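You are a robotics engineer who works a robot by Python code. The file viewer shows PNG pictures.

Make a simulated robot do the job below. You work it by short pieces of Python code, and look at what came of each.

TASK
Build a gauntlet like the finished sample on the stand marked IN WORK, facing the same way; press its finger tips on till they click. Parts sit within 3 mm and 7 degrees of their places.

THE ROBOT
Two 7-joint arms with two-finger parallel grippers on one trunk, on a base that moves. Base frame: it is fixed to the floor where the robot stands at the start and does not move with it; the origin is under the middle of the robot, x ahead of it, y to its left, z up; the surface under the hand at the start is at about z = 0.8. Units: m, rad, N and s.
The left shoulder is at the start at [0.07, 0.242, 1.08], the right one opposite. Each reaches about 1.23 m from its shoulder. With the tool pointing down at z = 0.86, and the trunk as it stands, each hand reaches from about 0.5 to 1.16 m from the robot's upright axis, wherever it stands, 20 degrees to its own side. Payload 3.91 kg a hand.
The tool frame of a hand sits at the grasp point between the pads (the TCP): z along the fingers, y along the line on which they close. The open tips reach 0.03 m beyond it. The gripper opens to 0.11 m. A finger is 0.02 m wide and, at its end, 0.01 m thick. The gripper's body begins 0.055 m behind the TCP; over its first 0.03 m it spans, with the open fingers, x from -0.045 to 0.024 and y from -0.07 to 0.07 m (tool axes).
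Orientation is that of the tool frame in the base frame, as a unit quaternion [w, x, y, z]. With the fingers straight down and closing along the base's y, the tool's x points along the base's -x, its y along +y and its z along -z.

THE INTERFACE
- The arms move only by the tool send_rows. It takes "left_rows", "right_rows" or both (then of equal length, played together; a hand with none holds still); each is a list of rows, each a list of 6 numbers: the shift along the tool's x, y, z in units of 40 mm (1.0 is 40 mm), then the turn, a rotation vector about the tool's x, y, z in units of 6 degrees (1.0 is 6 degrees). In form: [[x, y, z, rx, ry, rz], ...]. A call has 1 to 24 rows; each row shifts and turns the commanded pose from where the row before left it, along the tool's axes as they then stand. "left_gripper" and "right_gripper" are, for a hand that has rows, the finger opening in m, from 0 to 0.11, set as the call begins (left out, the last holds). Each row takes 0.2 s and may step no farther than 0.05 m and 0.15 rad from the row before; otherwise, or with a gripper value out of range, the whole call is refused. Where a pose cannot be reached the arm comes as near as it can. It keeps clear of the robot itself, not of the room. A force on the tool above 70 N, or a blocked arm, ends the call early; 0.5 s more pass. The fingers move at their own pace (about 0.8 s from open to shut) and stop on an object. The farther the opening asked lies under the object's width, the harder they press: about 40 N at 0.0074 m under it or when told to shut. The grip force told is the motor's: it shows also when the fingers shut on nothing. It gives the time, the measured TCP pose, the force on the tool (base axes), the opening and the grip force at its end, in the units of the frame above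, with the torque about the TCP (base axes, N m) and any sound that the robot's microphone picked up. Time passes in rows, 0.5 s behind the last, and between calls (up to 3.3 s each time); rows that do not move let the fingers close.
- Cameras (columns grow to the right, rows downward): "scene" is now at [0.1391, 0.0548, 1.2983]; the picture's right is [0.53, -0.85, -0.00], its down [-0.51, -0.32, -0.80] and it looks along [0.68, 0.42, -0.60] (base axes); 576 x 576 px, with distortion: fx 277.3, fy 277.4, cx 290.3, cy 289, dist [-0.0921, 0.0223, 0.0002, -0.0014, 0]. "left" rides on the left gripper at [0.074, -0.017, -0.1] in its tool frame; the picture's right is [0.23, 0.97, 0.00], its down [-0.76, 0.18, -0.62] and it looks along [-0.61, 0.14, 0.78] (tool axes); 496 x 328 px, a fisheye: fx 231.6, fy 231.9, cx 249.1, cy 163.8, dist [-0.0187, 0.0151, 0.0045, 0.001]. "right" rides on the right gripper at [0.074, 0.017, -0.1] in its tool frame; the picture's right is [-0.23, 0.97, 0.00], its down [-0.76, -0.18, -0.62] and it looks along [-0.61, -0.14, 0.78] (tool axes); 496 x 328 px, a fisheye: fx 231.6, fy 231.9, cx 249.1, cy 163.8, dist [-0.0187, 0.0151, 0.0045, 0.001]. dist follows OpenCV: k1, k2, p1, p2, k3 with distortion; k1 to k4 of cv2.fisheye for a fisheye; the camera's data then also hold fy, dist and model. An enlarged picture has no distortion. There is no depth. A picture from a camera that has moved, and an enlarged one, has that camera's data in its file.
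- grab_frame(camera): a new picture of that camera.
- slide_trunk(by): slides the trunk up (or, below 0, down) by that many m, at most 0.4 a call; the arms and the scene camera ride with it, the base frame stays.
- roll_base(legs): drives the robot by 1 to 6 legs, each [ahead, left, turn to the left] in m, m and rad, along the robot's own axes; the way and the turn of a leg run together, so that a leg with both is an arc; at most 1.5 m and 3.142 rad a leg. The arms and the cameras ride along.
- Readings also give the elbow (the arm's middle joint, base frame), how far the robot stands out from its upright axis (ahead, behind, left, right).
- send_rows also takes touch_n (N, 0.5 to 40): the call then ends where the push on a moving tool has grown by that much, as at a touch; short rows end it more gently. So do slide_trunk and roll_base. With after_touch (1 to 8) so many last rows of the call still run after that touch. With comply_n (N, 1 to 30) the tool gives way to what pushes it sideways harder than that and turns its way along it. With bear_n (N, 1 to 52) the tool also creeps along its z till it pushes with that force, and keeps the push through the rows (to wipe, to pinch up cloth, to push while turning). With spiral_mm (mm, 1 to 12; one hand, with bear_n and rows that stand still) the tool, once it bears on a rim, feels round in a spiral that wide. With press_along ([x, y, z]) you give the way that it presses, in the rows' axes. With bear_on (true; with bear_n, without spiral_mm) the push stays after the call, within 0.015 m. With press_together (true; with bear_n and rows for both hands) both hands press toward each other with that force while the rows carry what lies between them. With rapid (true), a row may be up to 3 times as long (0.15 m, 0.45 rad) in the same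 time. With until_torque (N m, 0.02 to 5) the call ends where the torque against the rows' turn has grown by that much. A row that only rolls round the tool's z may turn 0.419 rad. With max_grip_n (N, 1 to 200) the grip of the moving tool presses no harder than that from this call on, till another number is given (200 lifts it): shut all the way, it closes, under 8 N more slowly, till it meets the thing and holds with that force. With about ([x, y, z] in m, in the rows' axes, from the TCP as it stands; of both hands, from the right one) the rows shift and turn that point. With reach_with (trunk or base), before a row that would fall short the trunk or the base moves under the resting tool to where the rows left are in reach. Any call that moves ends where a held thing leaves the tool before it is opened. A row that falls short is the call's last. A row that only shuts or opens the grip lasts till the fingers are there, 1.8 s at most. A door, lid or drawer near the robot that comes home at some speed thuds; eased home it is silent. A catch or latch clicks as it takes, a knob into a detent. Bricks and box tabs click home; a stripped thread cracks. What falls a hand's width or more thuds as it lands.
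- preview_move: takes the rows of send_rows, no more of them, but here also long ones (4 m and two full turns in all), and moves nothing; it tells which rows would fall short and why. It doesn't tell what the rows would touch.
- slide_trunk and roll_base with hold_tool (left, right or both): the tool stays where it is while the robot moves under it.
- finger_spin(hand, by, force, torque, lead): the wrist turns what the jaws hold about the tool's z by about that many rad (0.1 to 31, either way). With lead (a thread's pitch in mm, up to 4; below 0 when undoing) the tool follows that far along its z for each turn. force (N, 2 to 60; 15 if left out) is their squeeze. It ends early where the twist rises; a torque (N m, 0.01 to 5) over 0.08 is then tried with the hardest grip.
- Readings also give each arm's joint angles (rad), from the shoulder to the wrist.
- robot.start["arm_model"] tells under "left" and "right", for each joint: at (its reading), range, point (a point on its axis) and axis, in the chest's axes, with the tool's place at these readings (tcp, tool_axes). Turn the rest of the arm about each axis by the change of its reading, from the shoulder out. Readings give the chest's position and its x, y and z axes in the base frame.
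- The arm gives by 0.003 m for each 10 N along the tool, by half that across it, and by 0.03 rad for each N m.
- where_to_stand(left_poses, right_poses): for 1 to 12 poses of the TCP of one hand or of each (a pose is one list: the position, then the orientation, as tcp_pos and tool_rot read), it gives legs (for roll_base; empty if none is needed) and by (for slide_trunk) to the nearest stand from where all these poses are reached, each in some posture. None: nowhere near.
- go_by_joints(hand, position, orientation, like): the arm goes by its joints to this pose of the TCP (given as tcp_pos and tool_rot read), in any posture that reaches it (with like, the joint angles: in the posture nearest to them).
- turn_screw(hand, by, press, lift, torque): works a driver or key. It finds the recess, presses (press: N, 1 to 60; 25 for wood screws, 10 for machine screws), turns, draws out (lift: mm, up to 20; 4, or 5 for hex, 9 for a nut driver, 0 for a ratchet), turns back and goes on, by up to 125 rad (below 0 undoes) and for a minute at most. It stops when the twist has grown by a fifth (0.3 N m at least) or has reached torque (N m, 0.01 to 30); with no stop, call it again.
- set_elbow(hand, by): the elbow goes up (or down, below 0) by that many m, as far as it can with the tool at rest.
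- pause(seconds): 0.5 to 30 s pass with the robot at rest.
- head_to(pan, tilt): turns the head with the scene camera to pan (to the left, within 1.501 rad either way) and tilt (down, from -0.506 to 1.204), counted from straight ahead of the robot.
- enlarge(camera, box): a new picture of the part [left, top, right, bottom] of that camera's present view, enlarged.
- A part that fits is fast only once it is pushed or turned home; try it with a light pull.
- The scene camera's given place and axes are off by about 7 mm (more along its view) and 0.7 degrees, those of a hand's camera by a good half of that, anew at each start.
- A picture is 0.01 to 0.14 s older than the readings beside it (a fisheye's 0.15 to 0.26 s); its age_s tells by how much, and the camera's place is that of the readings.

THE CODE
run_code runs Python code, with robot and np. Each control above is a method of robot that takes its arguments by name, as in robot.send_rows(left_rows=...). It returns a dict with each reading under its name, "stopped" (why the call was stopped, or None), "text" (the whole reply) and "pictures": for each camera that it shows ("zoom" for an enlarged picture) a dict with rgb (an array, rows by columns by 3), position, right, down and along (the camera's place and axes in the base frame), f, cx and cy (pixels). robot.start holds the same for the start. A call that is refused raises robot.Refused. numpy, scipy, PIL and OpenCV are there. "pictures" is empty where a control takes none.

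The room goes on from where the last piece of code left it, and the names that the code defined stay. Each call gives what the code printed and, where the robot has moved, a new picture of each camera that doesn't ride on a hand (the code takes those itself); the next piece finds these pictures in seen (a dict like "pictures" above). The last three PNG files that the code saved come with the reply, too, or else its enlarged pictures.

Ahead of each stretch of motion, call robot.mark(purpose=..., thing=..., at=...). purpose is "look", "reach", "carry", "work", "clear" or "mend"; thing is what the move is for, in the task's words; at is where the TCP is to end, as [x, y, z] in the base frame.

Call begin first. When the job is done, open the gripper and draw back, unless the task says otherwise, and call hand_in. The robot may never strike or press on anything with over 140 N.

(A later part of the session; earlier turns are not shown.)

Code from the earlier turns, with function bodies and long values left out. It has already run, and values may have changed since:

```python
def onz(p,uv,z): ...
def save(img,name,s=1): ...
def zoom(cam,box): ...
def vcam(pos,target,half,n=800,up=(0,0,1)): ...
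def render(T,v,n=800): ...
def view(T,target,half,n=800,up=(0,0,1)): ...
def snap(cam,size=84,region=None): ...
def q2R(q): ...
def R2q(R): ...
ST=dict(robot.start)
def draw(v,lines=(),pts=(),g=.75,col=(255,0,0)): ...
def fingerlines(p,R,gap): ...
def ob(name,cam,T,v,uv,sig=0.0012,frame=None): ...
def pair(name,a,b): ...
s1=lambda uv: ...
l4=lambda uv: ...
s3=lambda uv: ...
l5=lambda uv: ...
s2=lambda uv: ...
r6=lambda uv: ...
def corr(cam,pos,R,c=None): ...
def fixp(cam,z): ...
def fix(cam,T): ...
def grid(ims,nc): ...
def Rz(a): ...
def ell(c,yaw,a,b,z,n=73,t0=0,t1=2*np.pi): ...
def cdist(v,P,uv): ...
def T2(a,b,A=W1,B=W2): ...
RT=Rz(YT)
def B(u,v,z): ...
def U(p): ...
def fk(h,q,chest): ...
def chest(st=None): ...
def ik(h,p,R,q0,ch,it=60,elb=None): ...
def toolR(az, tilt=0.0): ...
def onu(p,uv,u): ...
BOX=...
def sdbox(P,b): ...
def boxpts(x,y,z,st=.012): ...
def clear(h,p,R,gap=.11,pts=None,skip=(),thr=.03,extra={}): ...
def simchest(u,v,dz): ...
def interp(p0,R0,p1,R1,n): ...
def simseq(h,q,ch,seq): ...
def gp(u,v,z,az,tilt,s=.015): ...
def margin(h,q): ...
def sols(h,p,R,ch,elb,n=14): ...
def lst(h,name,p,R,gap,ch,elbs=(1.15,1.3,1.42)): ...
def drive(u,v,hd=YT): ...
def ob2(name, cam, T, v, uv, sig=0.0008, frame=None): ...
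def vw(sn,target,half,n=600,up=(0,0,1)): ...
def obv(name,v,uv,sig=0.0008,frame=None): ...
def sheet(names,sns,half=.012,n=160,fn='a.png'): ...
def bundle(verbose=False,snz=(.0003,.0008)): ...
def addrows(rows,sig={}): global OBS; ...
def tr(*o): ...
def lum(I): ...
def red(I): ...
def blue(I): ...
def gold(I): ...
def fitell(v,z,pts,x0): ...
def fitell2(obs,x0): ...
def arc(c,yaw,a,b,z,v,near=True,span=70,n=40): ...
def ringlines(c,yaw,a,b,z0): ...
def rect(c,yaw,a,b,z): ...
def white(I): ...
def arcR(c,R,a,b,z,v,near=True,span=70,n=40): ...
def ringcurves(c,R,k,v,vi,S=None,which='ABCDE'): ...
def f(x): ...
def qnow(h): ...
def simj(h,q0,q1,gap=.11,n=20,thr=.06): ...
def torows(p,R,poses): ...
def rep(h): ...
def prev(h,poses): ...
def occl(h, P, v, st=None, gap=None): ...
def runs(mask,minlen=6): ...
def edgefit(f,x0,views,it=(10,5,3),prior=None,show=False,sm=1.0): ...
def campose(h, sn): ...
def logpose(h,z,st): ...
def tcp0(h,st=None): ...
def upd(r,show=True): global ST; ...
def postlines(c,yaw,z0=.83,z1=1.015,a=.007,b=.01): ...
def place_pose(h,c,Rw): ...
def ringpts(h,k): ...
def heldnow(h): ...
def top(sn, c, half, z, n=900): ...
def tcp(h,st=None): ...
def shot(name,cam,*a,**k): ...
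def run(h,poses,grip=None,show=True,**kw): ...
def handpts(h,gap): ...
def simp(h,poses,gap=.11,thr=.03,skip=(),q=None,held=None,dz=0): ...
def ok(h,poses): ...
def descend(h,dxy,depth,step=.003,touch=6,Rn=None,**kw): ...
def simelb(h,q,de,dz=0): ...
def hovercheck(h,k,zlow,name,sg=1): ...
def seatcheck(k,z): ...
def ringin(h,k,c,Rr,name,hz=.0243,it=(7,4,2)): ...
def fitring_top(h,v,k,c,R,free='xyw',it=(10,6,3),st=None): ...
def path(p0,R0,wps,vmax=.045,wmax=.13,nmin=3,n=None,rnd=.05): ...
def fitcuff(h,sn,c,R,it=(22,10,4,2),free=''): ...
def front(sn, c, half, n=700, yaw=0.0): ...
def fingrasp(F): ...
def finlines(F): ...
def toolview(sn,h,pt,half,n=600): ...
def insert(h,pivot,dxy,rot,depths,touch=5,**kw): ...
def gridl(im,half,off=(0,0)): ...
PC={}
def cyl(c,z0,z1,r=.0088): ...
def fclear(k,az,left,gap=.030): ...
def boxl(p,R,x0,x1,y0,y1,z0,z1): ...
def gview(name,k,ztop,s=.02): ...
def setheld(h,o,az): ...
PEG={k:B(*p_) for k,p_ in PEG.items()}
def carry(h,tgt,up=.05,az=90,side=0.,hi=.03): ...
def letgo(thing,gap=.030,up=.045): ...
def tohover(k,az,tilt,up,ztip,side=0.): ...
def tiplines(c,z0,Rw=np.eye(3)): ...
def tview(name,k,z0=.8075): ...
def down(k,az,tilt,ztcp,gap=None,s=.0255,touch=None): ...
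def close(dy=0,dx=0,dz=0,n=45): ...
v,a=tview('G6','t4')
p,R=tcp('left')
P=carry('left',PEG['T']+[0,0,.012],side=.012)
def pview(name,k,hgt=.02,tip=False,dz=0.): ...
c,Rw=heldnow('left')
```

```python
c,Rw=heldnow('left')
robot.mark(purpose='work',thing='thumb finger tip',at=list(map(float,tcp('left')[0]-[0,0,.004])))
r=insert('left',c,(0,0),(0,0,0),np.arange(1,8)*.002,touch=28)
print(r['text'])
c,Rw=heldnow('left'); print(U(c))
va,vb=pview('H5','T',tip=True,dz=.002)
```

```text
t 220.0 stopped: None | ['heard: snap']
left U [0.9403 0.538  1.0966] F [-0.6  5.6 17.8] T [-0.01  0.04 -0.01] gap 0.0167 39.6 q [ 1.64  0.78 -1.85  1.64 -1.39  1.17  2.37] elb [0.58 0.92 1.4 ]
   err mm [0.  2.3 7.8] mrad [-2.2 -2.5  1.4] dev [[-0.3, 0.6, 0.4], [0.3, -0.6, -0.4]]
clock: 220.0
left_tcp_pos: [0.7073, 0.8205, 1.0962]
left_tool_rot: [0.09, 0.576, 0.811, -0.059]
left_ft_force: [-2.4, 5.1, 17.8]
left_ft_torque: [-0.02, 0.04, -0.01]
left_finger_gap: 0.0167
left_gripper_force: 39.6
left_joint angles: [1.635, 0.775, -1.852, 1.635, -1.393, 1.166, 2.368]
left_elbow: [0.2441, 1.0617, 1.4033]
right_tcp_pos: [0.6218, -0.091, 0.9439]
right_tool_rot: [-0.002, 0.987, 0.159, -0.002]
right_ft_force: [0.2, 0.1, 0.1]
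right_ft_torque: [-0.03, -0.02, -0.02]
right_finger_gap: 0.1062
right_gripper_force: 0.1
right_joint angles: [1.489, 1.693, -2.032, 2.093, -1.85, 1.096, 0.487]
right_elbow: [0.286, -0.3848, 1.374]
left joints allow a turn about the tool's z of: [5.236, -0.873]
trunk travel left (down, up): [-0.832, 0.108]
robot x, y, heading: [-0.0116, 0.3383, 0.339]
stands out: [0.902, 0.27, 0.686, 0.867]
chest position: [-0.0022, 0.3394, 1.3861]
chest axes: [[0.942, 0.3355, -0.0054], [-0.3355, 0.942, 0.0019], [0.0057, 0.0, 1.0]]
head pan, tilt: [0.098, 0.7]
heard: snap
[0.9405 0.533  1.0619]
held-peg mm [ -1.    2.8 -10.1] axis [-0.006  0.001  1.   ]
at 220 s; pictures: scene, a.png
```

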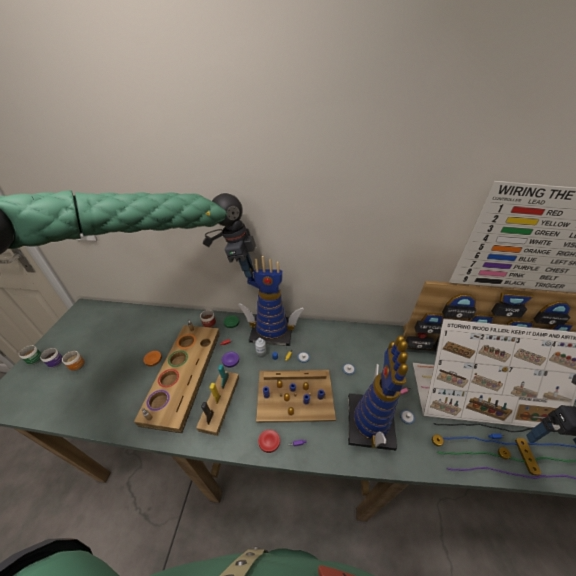

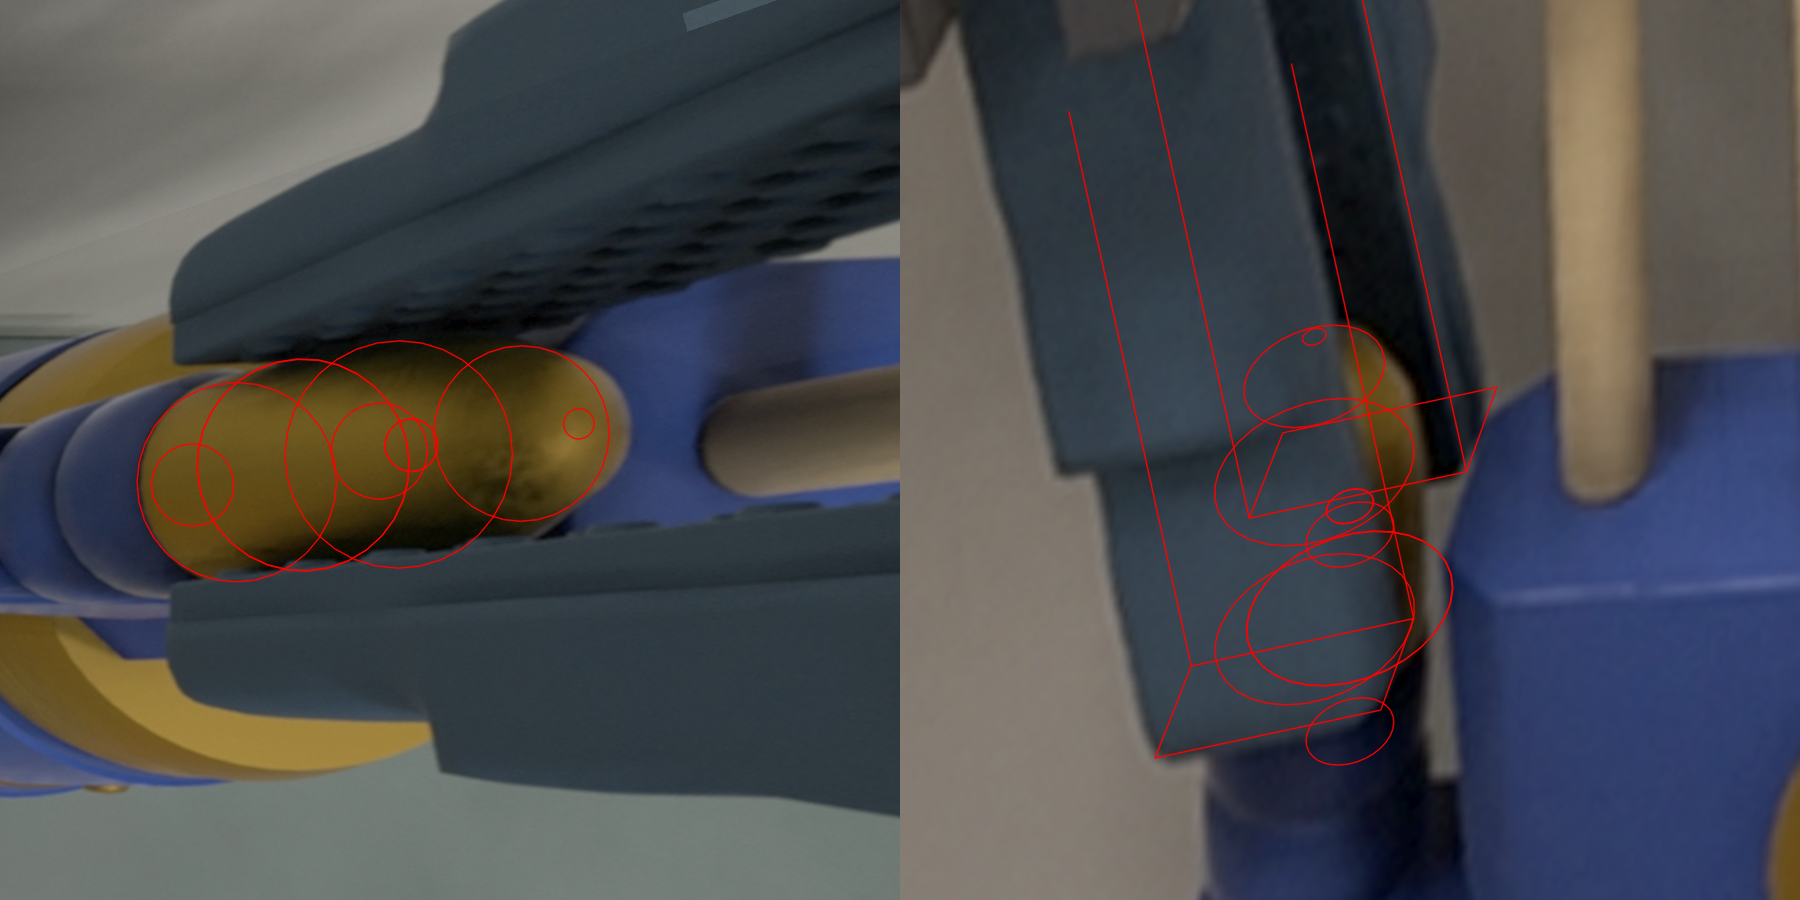

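```python
p,R=tcp('left')
r=run('left',[(p+[0,0,z],R) for z in(.005,.009,.011,.011,.011)])
va,vb=pview('H6','T',tip=True,dz=.002)
```

```text
t 221.1 stopped: None | []
left U [0.9404 0.5364 1.0994] F [-0.3 -0.8 -1.6] T [ 0.05 -0.05  0.01] gap 0.0167 40.2 q [ 1.64  0.78 -1.85  1.65 -1.4   1.17  2.38] elb [0.58 0.92 1.4 ]
   err mm [ 0.1 -1.5 -8.3] mrad [ 3.   2.  -0.5] dev [[-0.5, -0.1, 1.0], [0.5, 0.1, -1.0]]
held-peg mm [-1.   1.4 -7.4] axis [-0.004 -0.002  1.   ]
at 221 s; pictures: scene, a.png
```

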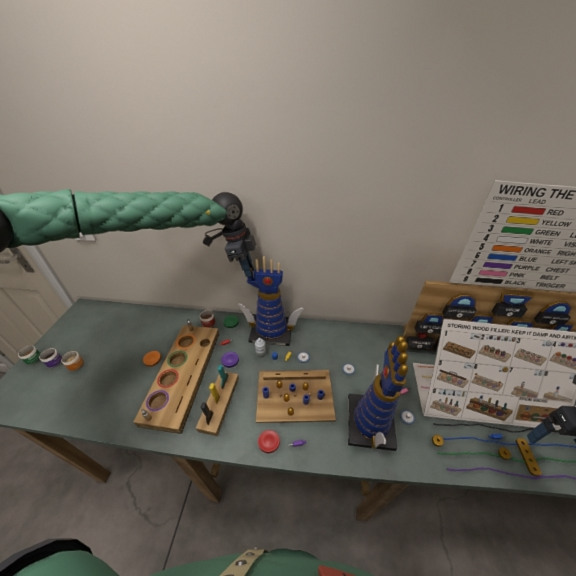

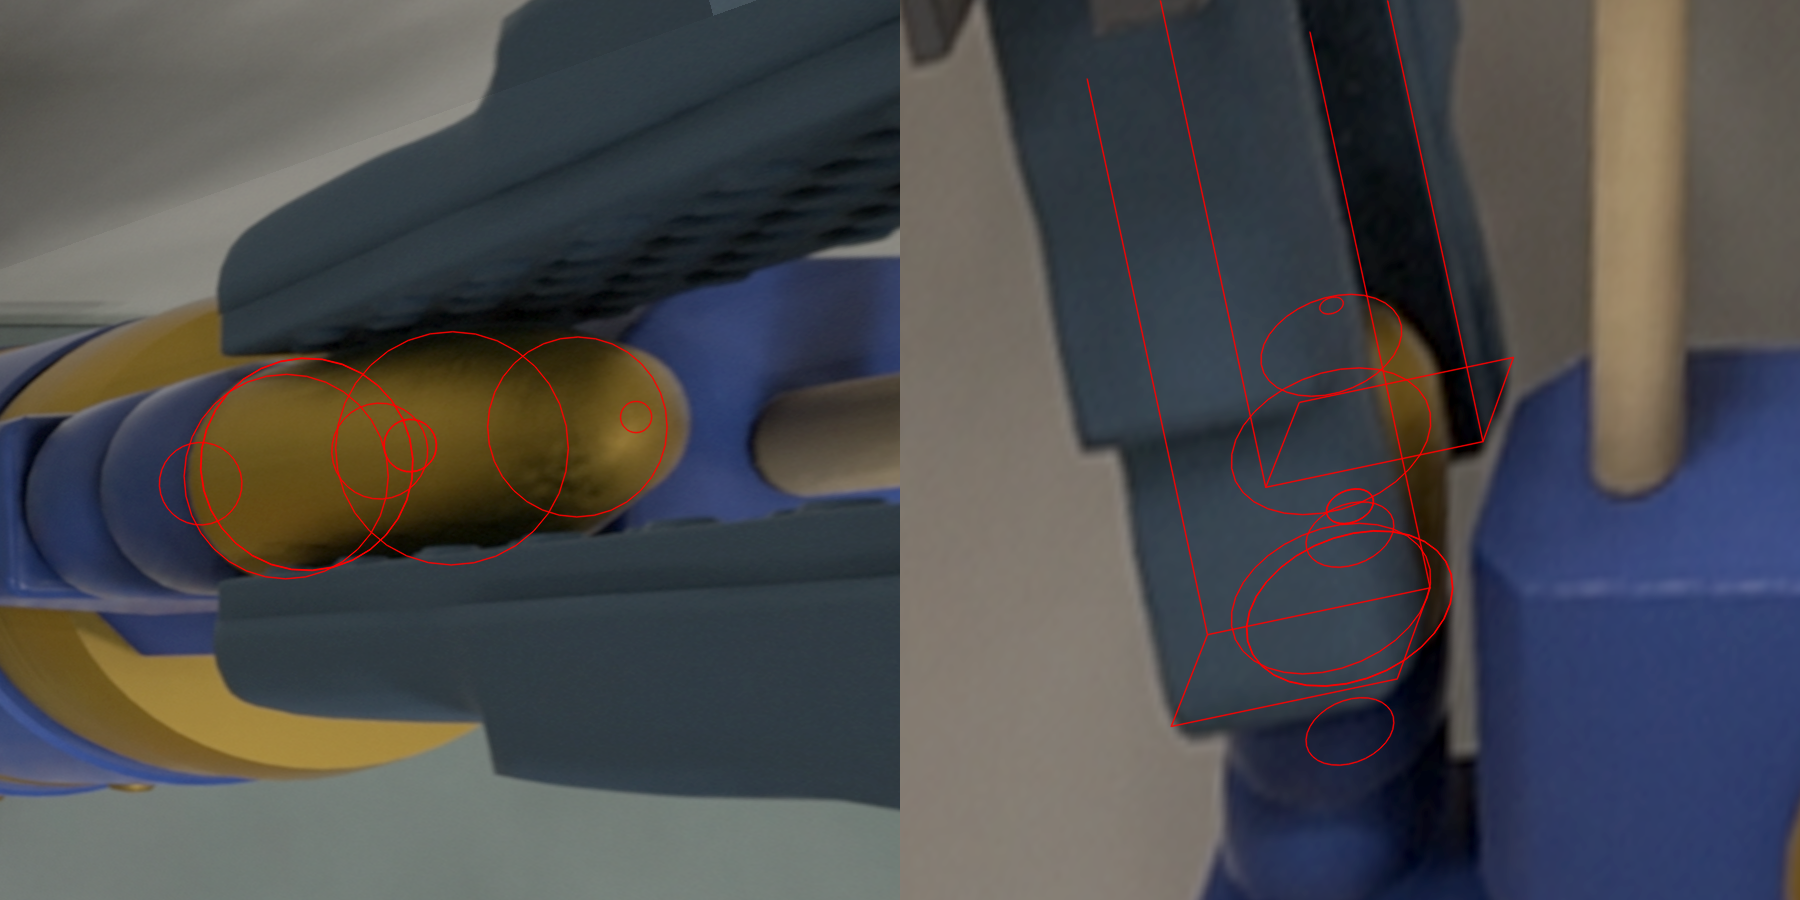

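```python
letgo('thumb finger tip')
BOX['thumb']=(.930,.954,.516,.543,1.02,1.092)
P=tohover('2a',15,0,.055,.853,side=.006)
simp('left',P,gap=.03,skip=('tray',)); assert ok('left',P); print(np.round([U(a[0]) for a in P[:6]],3))
robot.mark(purpose='reach',thing='little finger tube',at=list(map(float,P[-1][0])))
r=run('left',P)
shot('Q5','scene',[B(.9425,.4708,1.03),B(.9425,.4708,1.1),B(.9425,.52,1.06)])
KP=B(.5585,-.2963,.807)
shot('K1','right',[KP,KP+B(.035,0,0),KP+B(-.035,0,0)])
def platelines(c,Rw):
    T=lambda P:c+np.array(P,float)@Rw.T
    o=[T([(-.042,.013,z),(.042,.013,z),(.047,.008,z),(.047,-.008,z),(.042,-.013,z),(-.042,-.013,z),(-.047,-.008,z),(-.047,.008,z),(-.042,.013,z)]) for z in(.008,0)]
    return o+[T(ell((x,0),0,.0045,.0045,.008,25)) for x in(-.033,-.011,.011,.033)]
vk=top('K1',KP,.06,.807,900)
save(np.hstack([draw(vk,platelines(KP-[0,0,.008],RT@Rz(np.radians(-1)))),draw(front('Q5',B(.9415,.48,1.06),.085,900),pts=list(PEG.values()))]),'a.png')
rep('right')
```

```text
t 221.9 stopped: None | []
left U [0.9402 0.5363 1.0994] F [-0.  -0.7 -0.2] T [-0.04  0.03 -0.01] gap 0.0298 0.1 q [ 1.64  0.78 -1.85  1.64 -1.4   1.18  2.38] elb [0.58 0.92 1.4 ]
   err mm [-0.2 -0.1  0. ] mrad [ 0.9  0.7 -0.5] dev [[-0.2, 0.1, -0.3], [-0.2, -0.4, 0.3], [0.2, 0.1, -0.0]]
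15 rows; q [ 1.44  0.53 -2.08  1.95 -1.92  1.09  1.79] margin 0.49 q6min 1.09 elb [0.65 0.8  1.31] {'fing-palm': (12, 0), 'fing-thumb': (1, 0), 'fing-pegs': (5, 2), 'body-wall': (30, 0)}
[[0.94  0.538 1.114]
 [0.938 0.54  1.142]
 [0.908 0.523 1.148]
 [0.877 0.505 1.141]
 [0.846 0.486 1.134]
 [0.815 0.468 1.127]]
t 225.4 stopped: None | []
left U [0.7036 0.3683 0.8771] F [ 0.5  0.2 -0.6] T [-0.01  0.03  0.01] gap 0.0298 0.1 q [ 1.45  0.52 -2.08  1.96 -1.92  1.1   1.82] elb [0.65 0.81 1.31]
   err mm [-0.4 -0.8  0.1] mrad [2.9 3.3 1.9] dev [[-0.0, 1.1, 0.1], [-0.4, -1.9, -0.0], [0.4, 0.8, -0.1]]
right U [ 0.5554 -0.2941  0.9432] F [-0.6  0.9  0.2] T [ 0.01  0.01 -0.03] gap 0.1062 0.1 q [ 1.51  1.7  -2.05  2.1  -1.86  1.1   0.49] elb [ 0.14 -0.46  1.37]
at 225 s; pictures: scene, a.png
```

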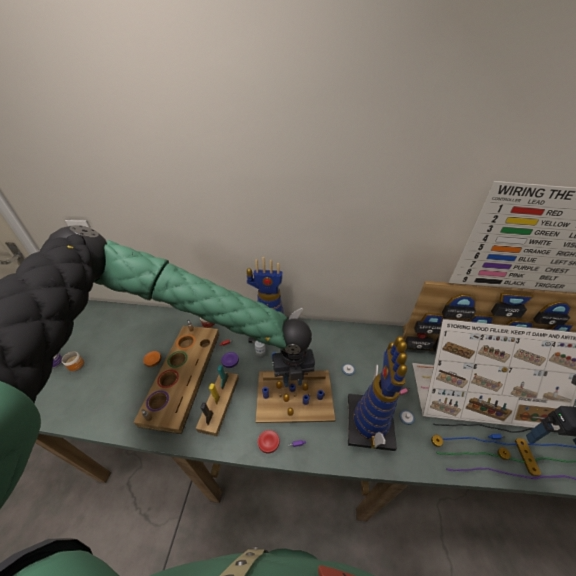

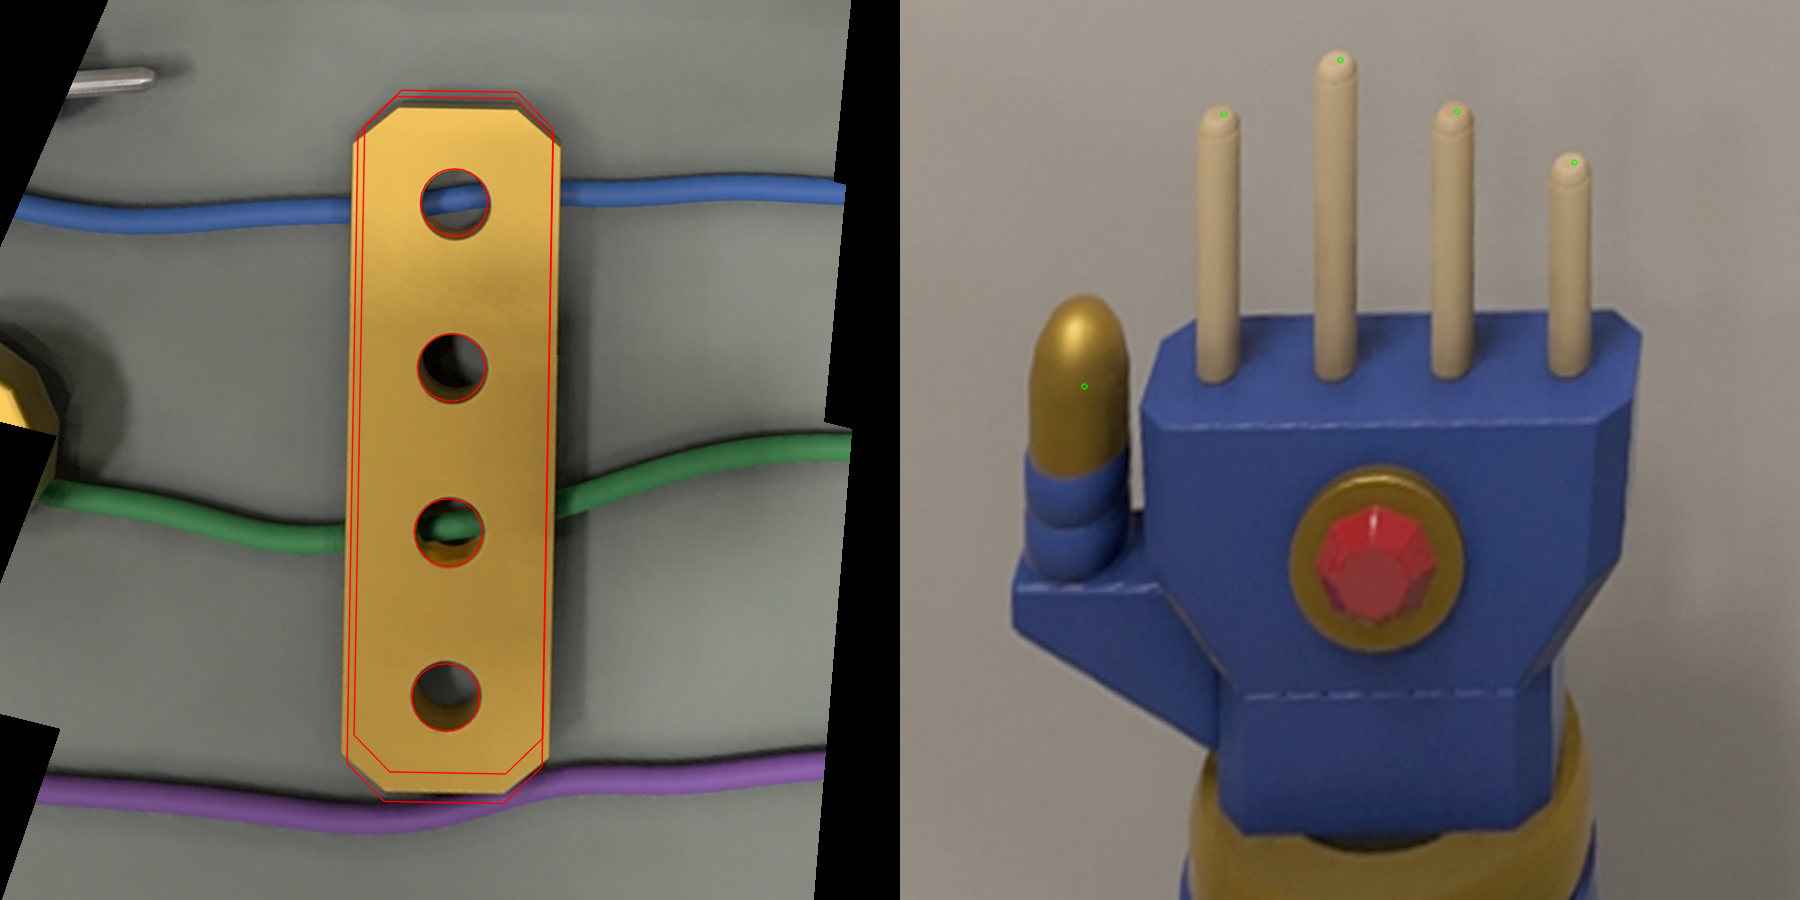

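```python
p,R=tcp('right'); c=U(KP); Rg=toolR(-1); g=B(c[0]+.001,c[1],.834)
P=path(p,R,[(g+[0,0,.04],Rg),(g,Rg)],vmax=.022,rnd=.01)
simp('right',P,gap=.046); assert ok('right',P)
robot.mark(purpose='reach',thing='knuckle plate',at=list(map(float,g)))
r=run('right',P,grip=.046)
def platelines(c,Rw):
    T=lambda P:c+np.array(P,float)@Rw.T
    o=[T([(-.0405,.014,z),(.0405,.014,z),(.0458,.008,z),(.0458,-.008,z),(.0405,-.014,z),(-.0405,-.014,z),(-.0458,-.008,z),(-.0458,.008,z),(-.0405,.014,z)]) for z in(.008,0)]
    return o+[T(ell((x,0),0,.00465,.00465,.008,25)) for x in(-.033,-.011,.011,.033)]
shot('K2','right',[KP,KP+B(.03,0,0),KP+B(-.03,0,0)])
vk=top('K2',KP,.06,.807,1200); p,R=tcp('right')
save(draw(vk,platelines(KP-[0,0,.008],RT@Rz(np.radians(-1)))+fingerlines(p,R,.046)),'a.png')
```

```text
7 rows; q [ 1.41  1.53 -2.18  1.95 -1.93  0.88  0.58] margin 0.39 q6min 0.88 elb [ 0.22 -0.47  1.35] {'fing-table': (4, 6), 'cam-card1': (12, 6)}
t 228.1 stopped: None | []
right U [ 0.5597 -0.2957  0.8344] F [-0.3 -0.8 -0.2] T [0.01 0.03 0.  ] gap 0.0465 0.0 q [ 1.36  1.54 -2.13  1.96 -1.94  0.88  0.57] elb [ 0.21 -0.46  1.36]
   err mm [0.2 0.6 0.4] mrad [-0.3  1.2  1.2] dev [[0.4, 0.7, 0.1], [0.0, 0.5, 0.7], [-0.2, -0.6, -0.4]]
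at 228 s; pictures: scene, a.png
```

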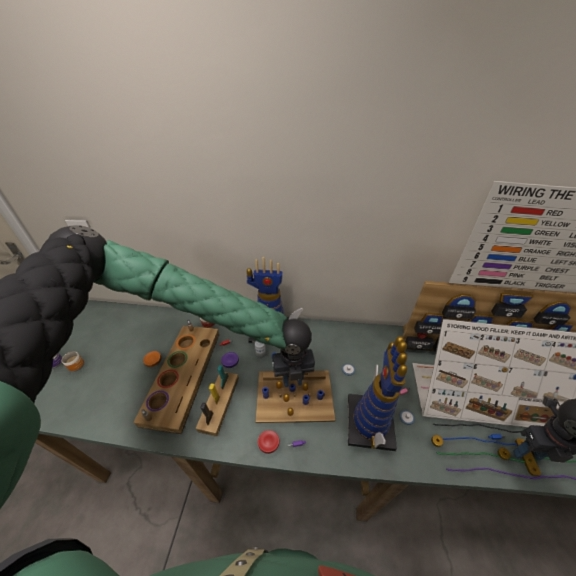

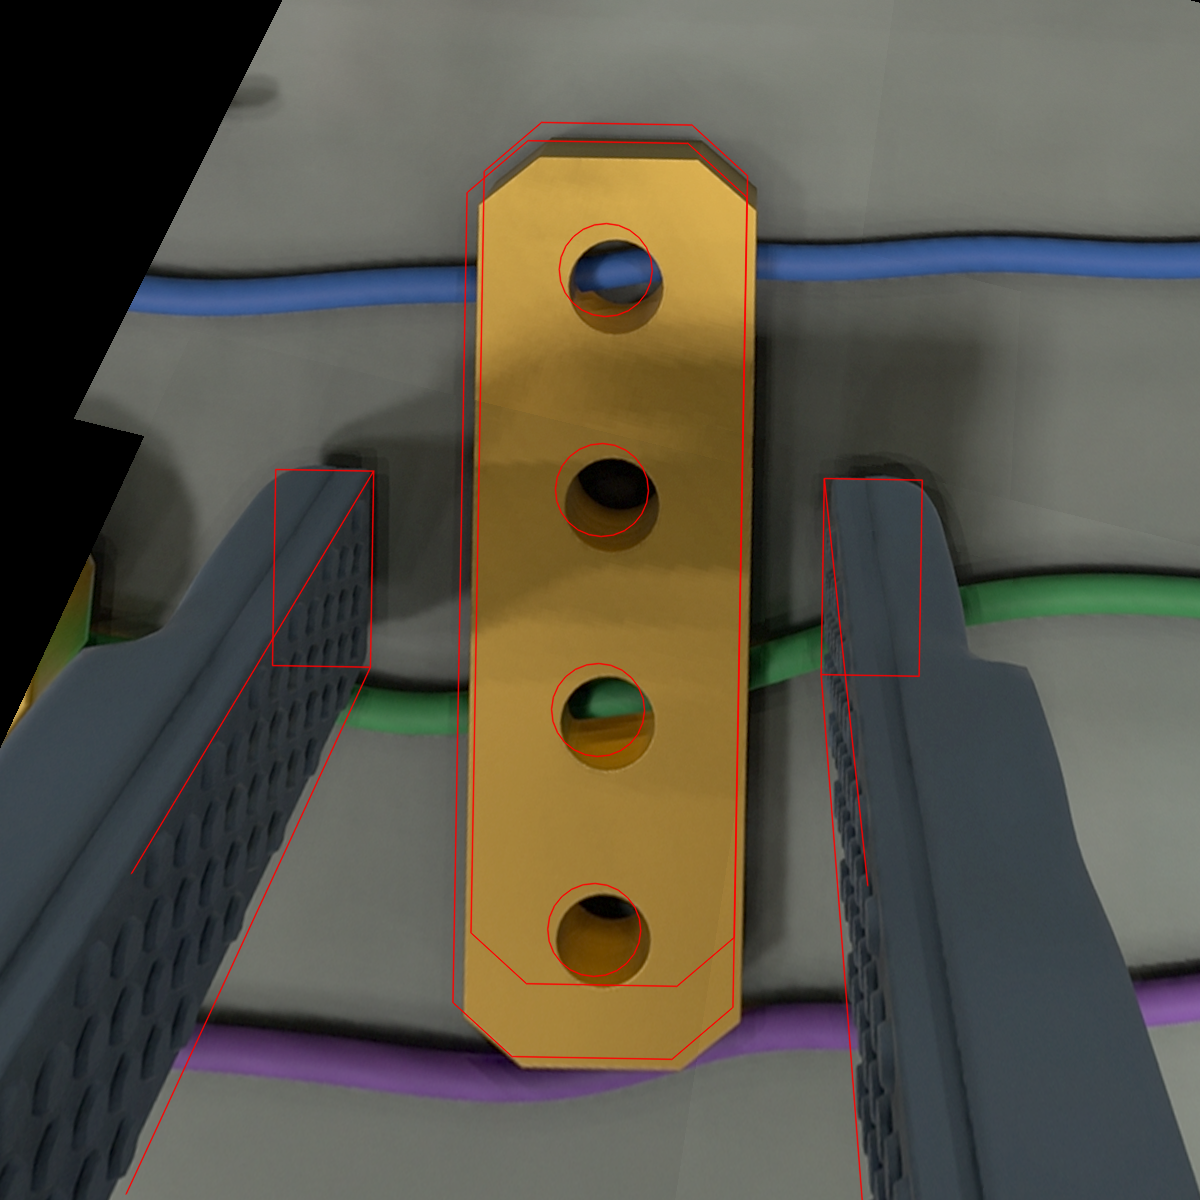

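```python
H=[onz(vk,uv,.8056) for uv in[(616,287),(612,505),(607,723),(603,940)]]; print([np.round(U(h_),4) for h_ in H])
KP=np.mean(H,0); p,R=tcp('right'); dy=(KP-p)@R[:,1]; print(dy)
g=p+R[:,1]*dy-[0,0,.005]
r=run('right',[(p+(g-p)*t,R) for t in(.5,1)],touch_n=4)
p,R=tcp('right')
r=run('right',[(p,R)],grip=0,max_grip_n=30)
shot('K3','right',[KP,KP+B(.03,0,0),KP+B(-.03,0,0)])
vk=top('K3',KP,.06,.8056,1200); p,R=tcp('right')
save(draw(vk,platelines(KP-[0,0,.008],RT@Rz(np.radians(-1.1)))+fingerlines(p,R,ST['right_finger_gap'])),'a.png')
```

```text
[array([ 0.5892, -0.2978,  0.8056]), array([ 0.5672, -0.2974,  0.8056]), array([ 0.5452, -0.2969,  0.8056]), array([ 0.5232, -0.2965,  0.8056])]
0.0014839990318515938
t 228.9 stopped: None | []
right U [ 0.5601 -0.2973  0.8297] F [ 0.6 -0.  -0.2] T [-0.   -0.01 -0.01] gap 0.0465 0.0 q [ 1.35  1.54 -2.13  1.95 -1.94  0.87  0.57] elb [ 0.22 -0.46  1.36]
   err mm [ 0.4 -0.1  0.3] mrad [-0.1  0.7  0.7] dev [[0.9, -0.7, 0.6], [-0.0, 0.6, 0.1], [-0.4, 0.1, -0.3]]
t 230.2 stopped: stopped in row 1 (right hand): the force on the tool passed its limit at 89 N (the readings are from after the stop); the commanded pose is now the measured one | ['stops so far: 1, the hardest at 89 N', 'stopped in row 1 (right hand): the force on the tool passed its limit at 89 N (the readings are from after the stop); the commanded pose is now the measured one']
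right U [ 0.5608 -0.2975  0.8301] F [ 0.8 -0.1  0.2] T [-0.02 -0.02 -0.01] gap 0.0392 0.1 q [ 1.35  1.54 -2.13  1.95 -1.93  0.87  0.57] elb [ 0.22 -0.46  1.36]
   err mm [ 0.6 -0.3  0.4] mrad [ 0.4  2.2 -0.5] dev [[0.4, -0.7, 0.3], [-0.4, 0.7, -0.3]]
at 230 s; hardest force stop 89 N; pictures: scene, a.png
```

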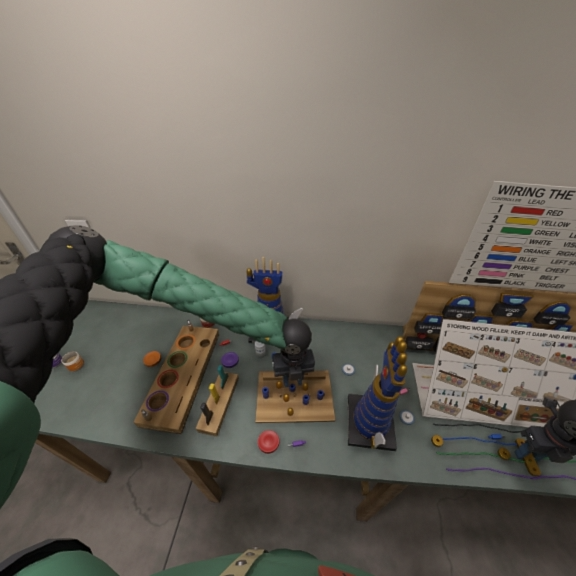

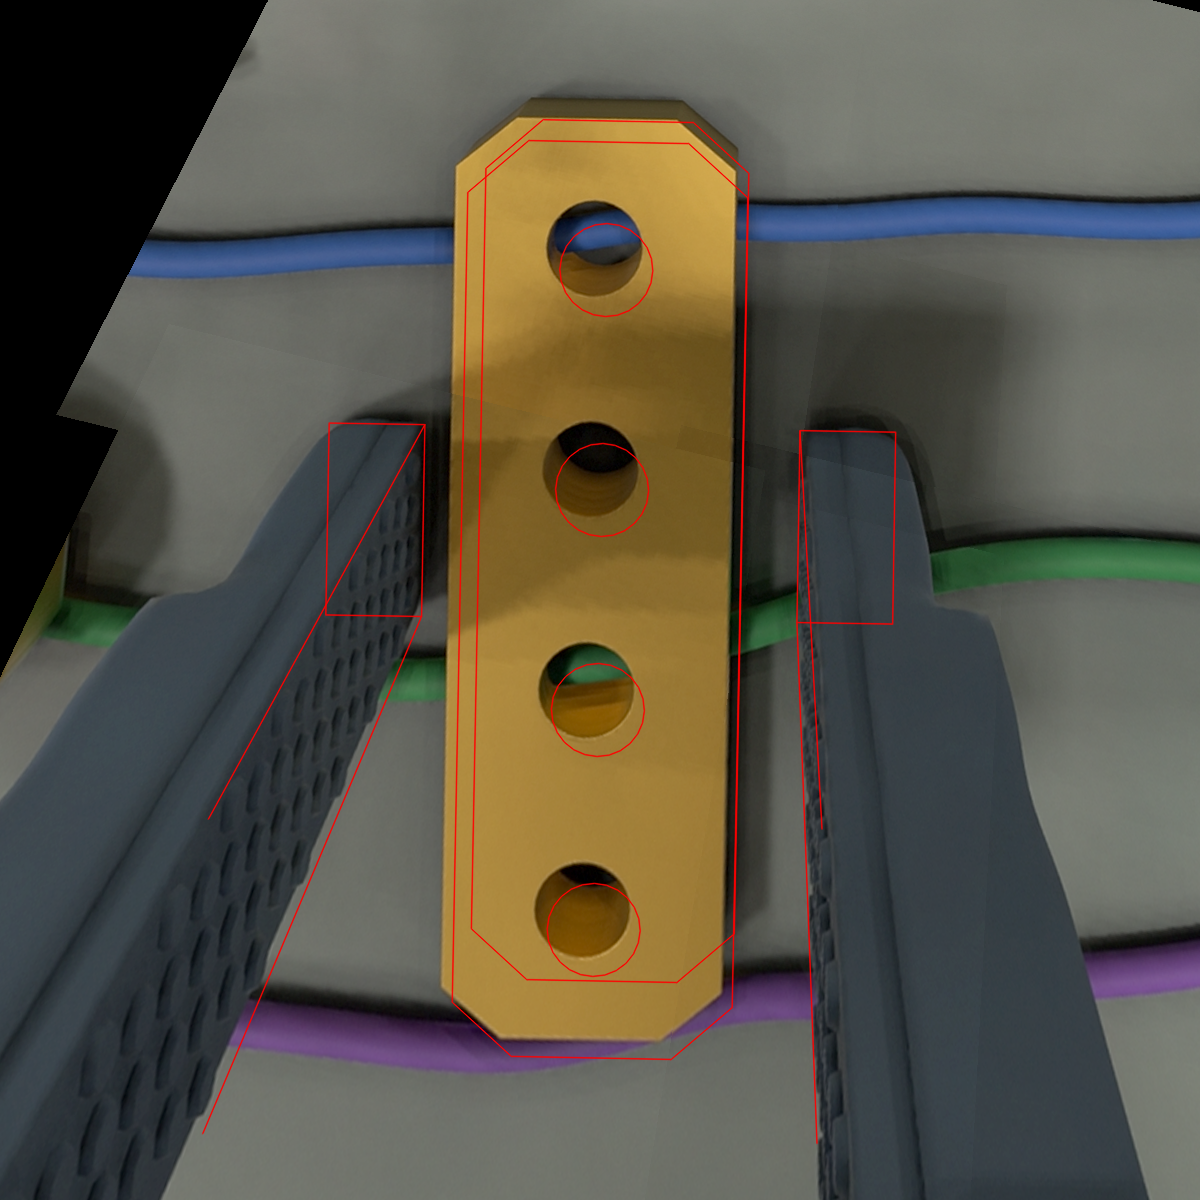

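```python
print(r['text'])
p,R=tcp('right')
shot('K4','scene',[KP])
a=draw(vw('K4',KP,.06,900),g=.6)
b=draw(toolview('K3','right',(0,0,.027),.035,900),g=.5)
save(np.hstack([a,b]),'a.png')
ims=[]
for sn in ['T0','R0','R1','R8']:
    try: ims.append(draw(vw(sn,KP,.07,480),g=.6))
    except Exception as e: print(sn,e)
save(np.hstack(ims),'b.png')
```

```text
clock: 230.2
left_tcp_pos: [0.5405, 0.58, 0.877]
left_tool_rot: [-0.001, 0.955, 0.298, -0.002]
left_ft_force: [0.1, -0.3, 0.2]
left_mean force: [0.12, -0.07, 0.01]
left_ft_torque: [0.02, -0.01, 0.02]
left_finger_gap: 0.0298
left_gripper_force: 0.0
left_joint angles: [1.447, 0.518, -2.079, 1.96, -1.922, 1.098, 1.819]
left_elbow: [0.348, 0.9806, 1.3077]
right_tcp_pos: [0.6273, -0.0928, 0.8298]
right_tool_rot: [0.001, 0.987, 0.161, -0.002]
right_ft_force: [0.8, 0.2, 0.2]
right_mean force: [-0.51, 0.35, 2.19]
right_ft_torque: [-0.01, -0.02, -0.01]
right_finger_gap: 0.0392
right_gripper_force: 0.1
right_joint angles: [1.354, 1.539, -2.129, 1.953, -1.932, 0.867, 0.569]
right_elbow: [0.3564, -0.3582, 1.359]
right joints allow a turn about the tool's z of: [2.443, -3.491]
trunk travel left (down, up): [-0.834, 0.106]
robot x, y, heading: [-0.0116, 0.3383, 0.339]
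stands out: [0.693, 0.27, 0.57, 0.866]
chest position: [0.0006, 0.3381, 1.3881]
chest axes: [[0.9421, 0.3354, -0.0074], [-0.3353, 0.9421, 0.0036], [0.0082, -0.0009, 1.0]]
head pan, tilt: [0.098, 0.7]
stops so far: 1, the hardest at 89 N
stopped in row 1 (right hand): the force on the tool passed its limit at 89 N (the readings are from after the stop); the commanded pose is now the measured one
at 230 s; pictures: a.png, b.png
```

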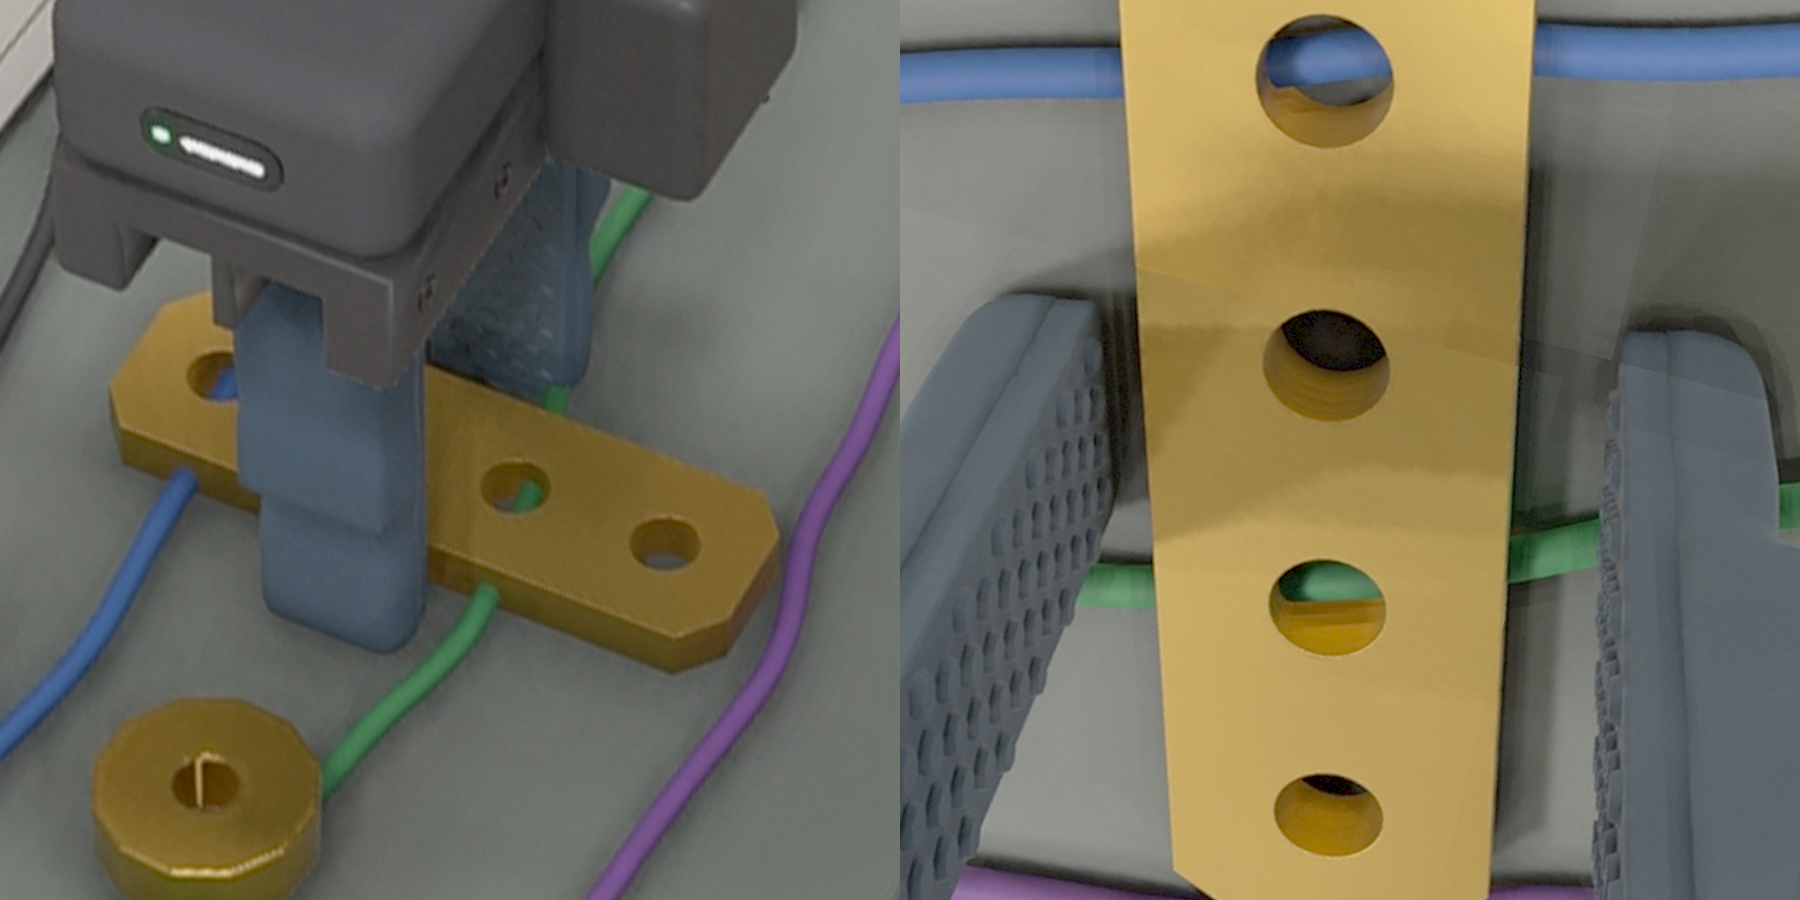

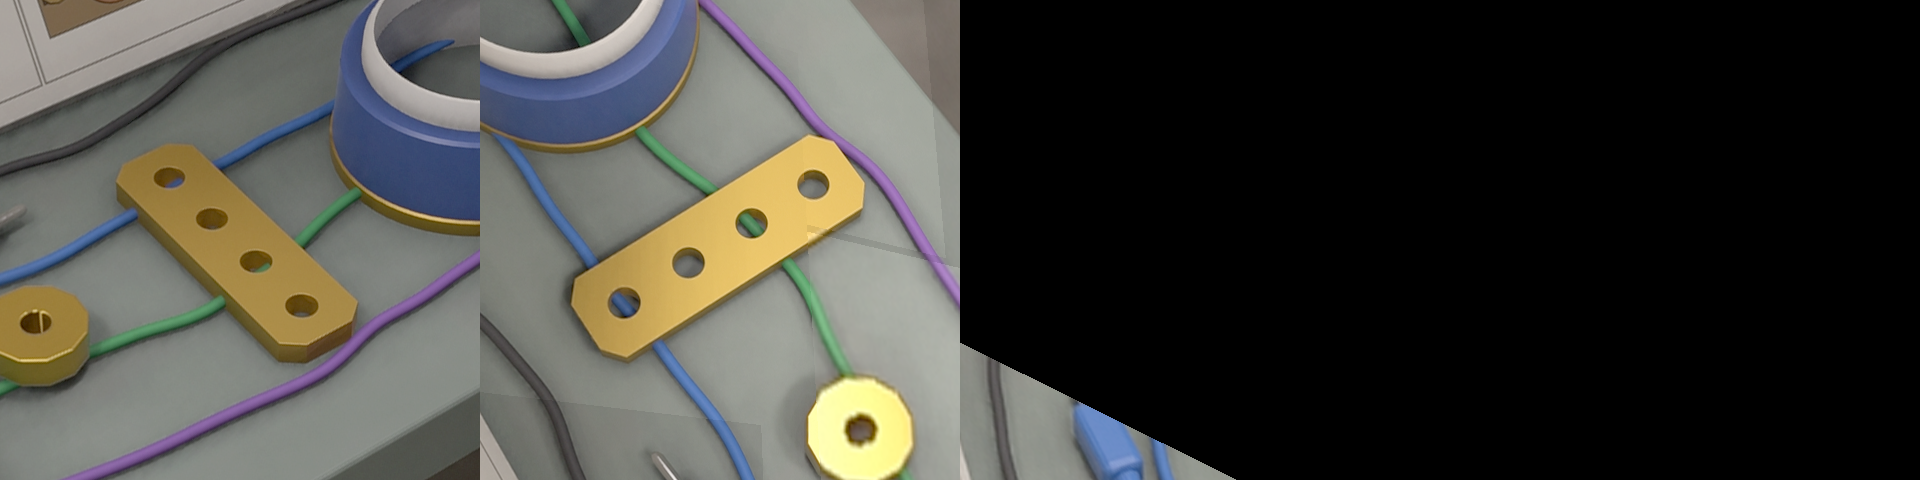

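```python
p,R=tcp('right'); g=p-R[:,1]*.0016+[0,0,.0016]
robot.mark(purpose='mend',thing='knuckle plate',at=list(map(float,g)))
r=run('right',[(g,R)])
p,R=tcp('right')
robot.mark(purpose='reach',thing='knuckle plate',at=list(map(float,p)))
r=run('right',[(p,R)],grip=0,max_grip_n=30)
shot('K5','right',[KP,KP+B(.03,0,0),KP+B(-.03,0,0)])
vk=top('K5',KP,.06,.8056,1200); p,R=tcp('right')
save(draw(vk,platelines(KP-[0,0,.008],RT@Rz(np.radians(-1.1)))+fingerlines(p,R,ST['right_finger_gap'])),'a.png')
```

```text
t 230.8 stopped: None | ['stops so far: 1, the hardest at 89 N']
right U [ 0.5605 -0.2951  0.8316] F [-0.4 -0.4  0. ] T [ 0.04 -0.01  0.  ] gap 0.0392 0.1 q [ 1.35  1.54 -2.13  1.96 -1.94  0.87  0.57] elb [ 0.22 -0.46  1.36]
   err mm [-0.2  0.8 -0.1] mrad [ 0.4 -0.5  0.5] dev [[-0.6, 0.5, 0.9], [0.1, 1.2, -1.2], [0.2, -0.8, 0.1]]
t 231.9 stopped: None | ['stops so far: 1, the hardest at 89 N']
right U [ 0.5603 -0.2947  0.8316] F [-0.3  0.3  2.1] T [ 0.06 -0.02  0.02] gap 0.027 27.7 q [ 1.35  1.54 -2.13  1.96 -1.94  0.87  0.57] elb [ 0.22 -0.46  1.36]
   err mm [-0.2  0.4  0. ] mrad [ 0.2  0.3 -0.3] dev [[-0.5, 0.1, 1.0], [0.1, 0.8, -1.0], [0.2, -0.4, -0.0]]
at 232 s; pictures: scene, a.png
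```

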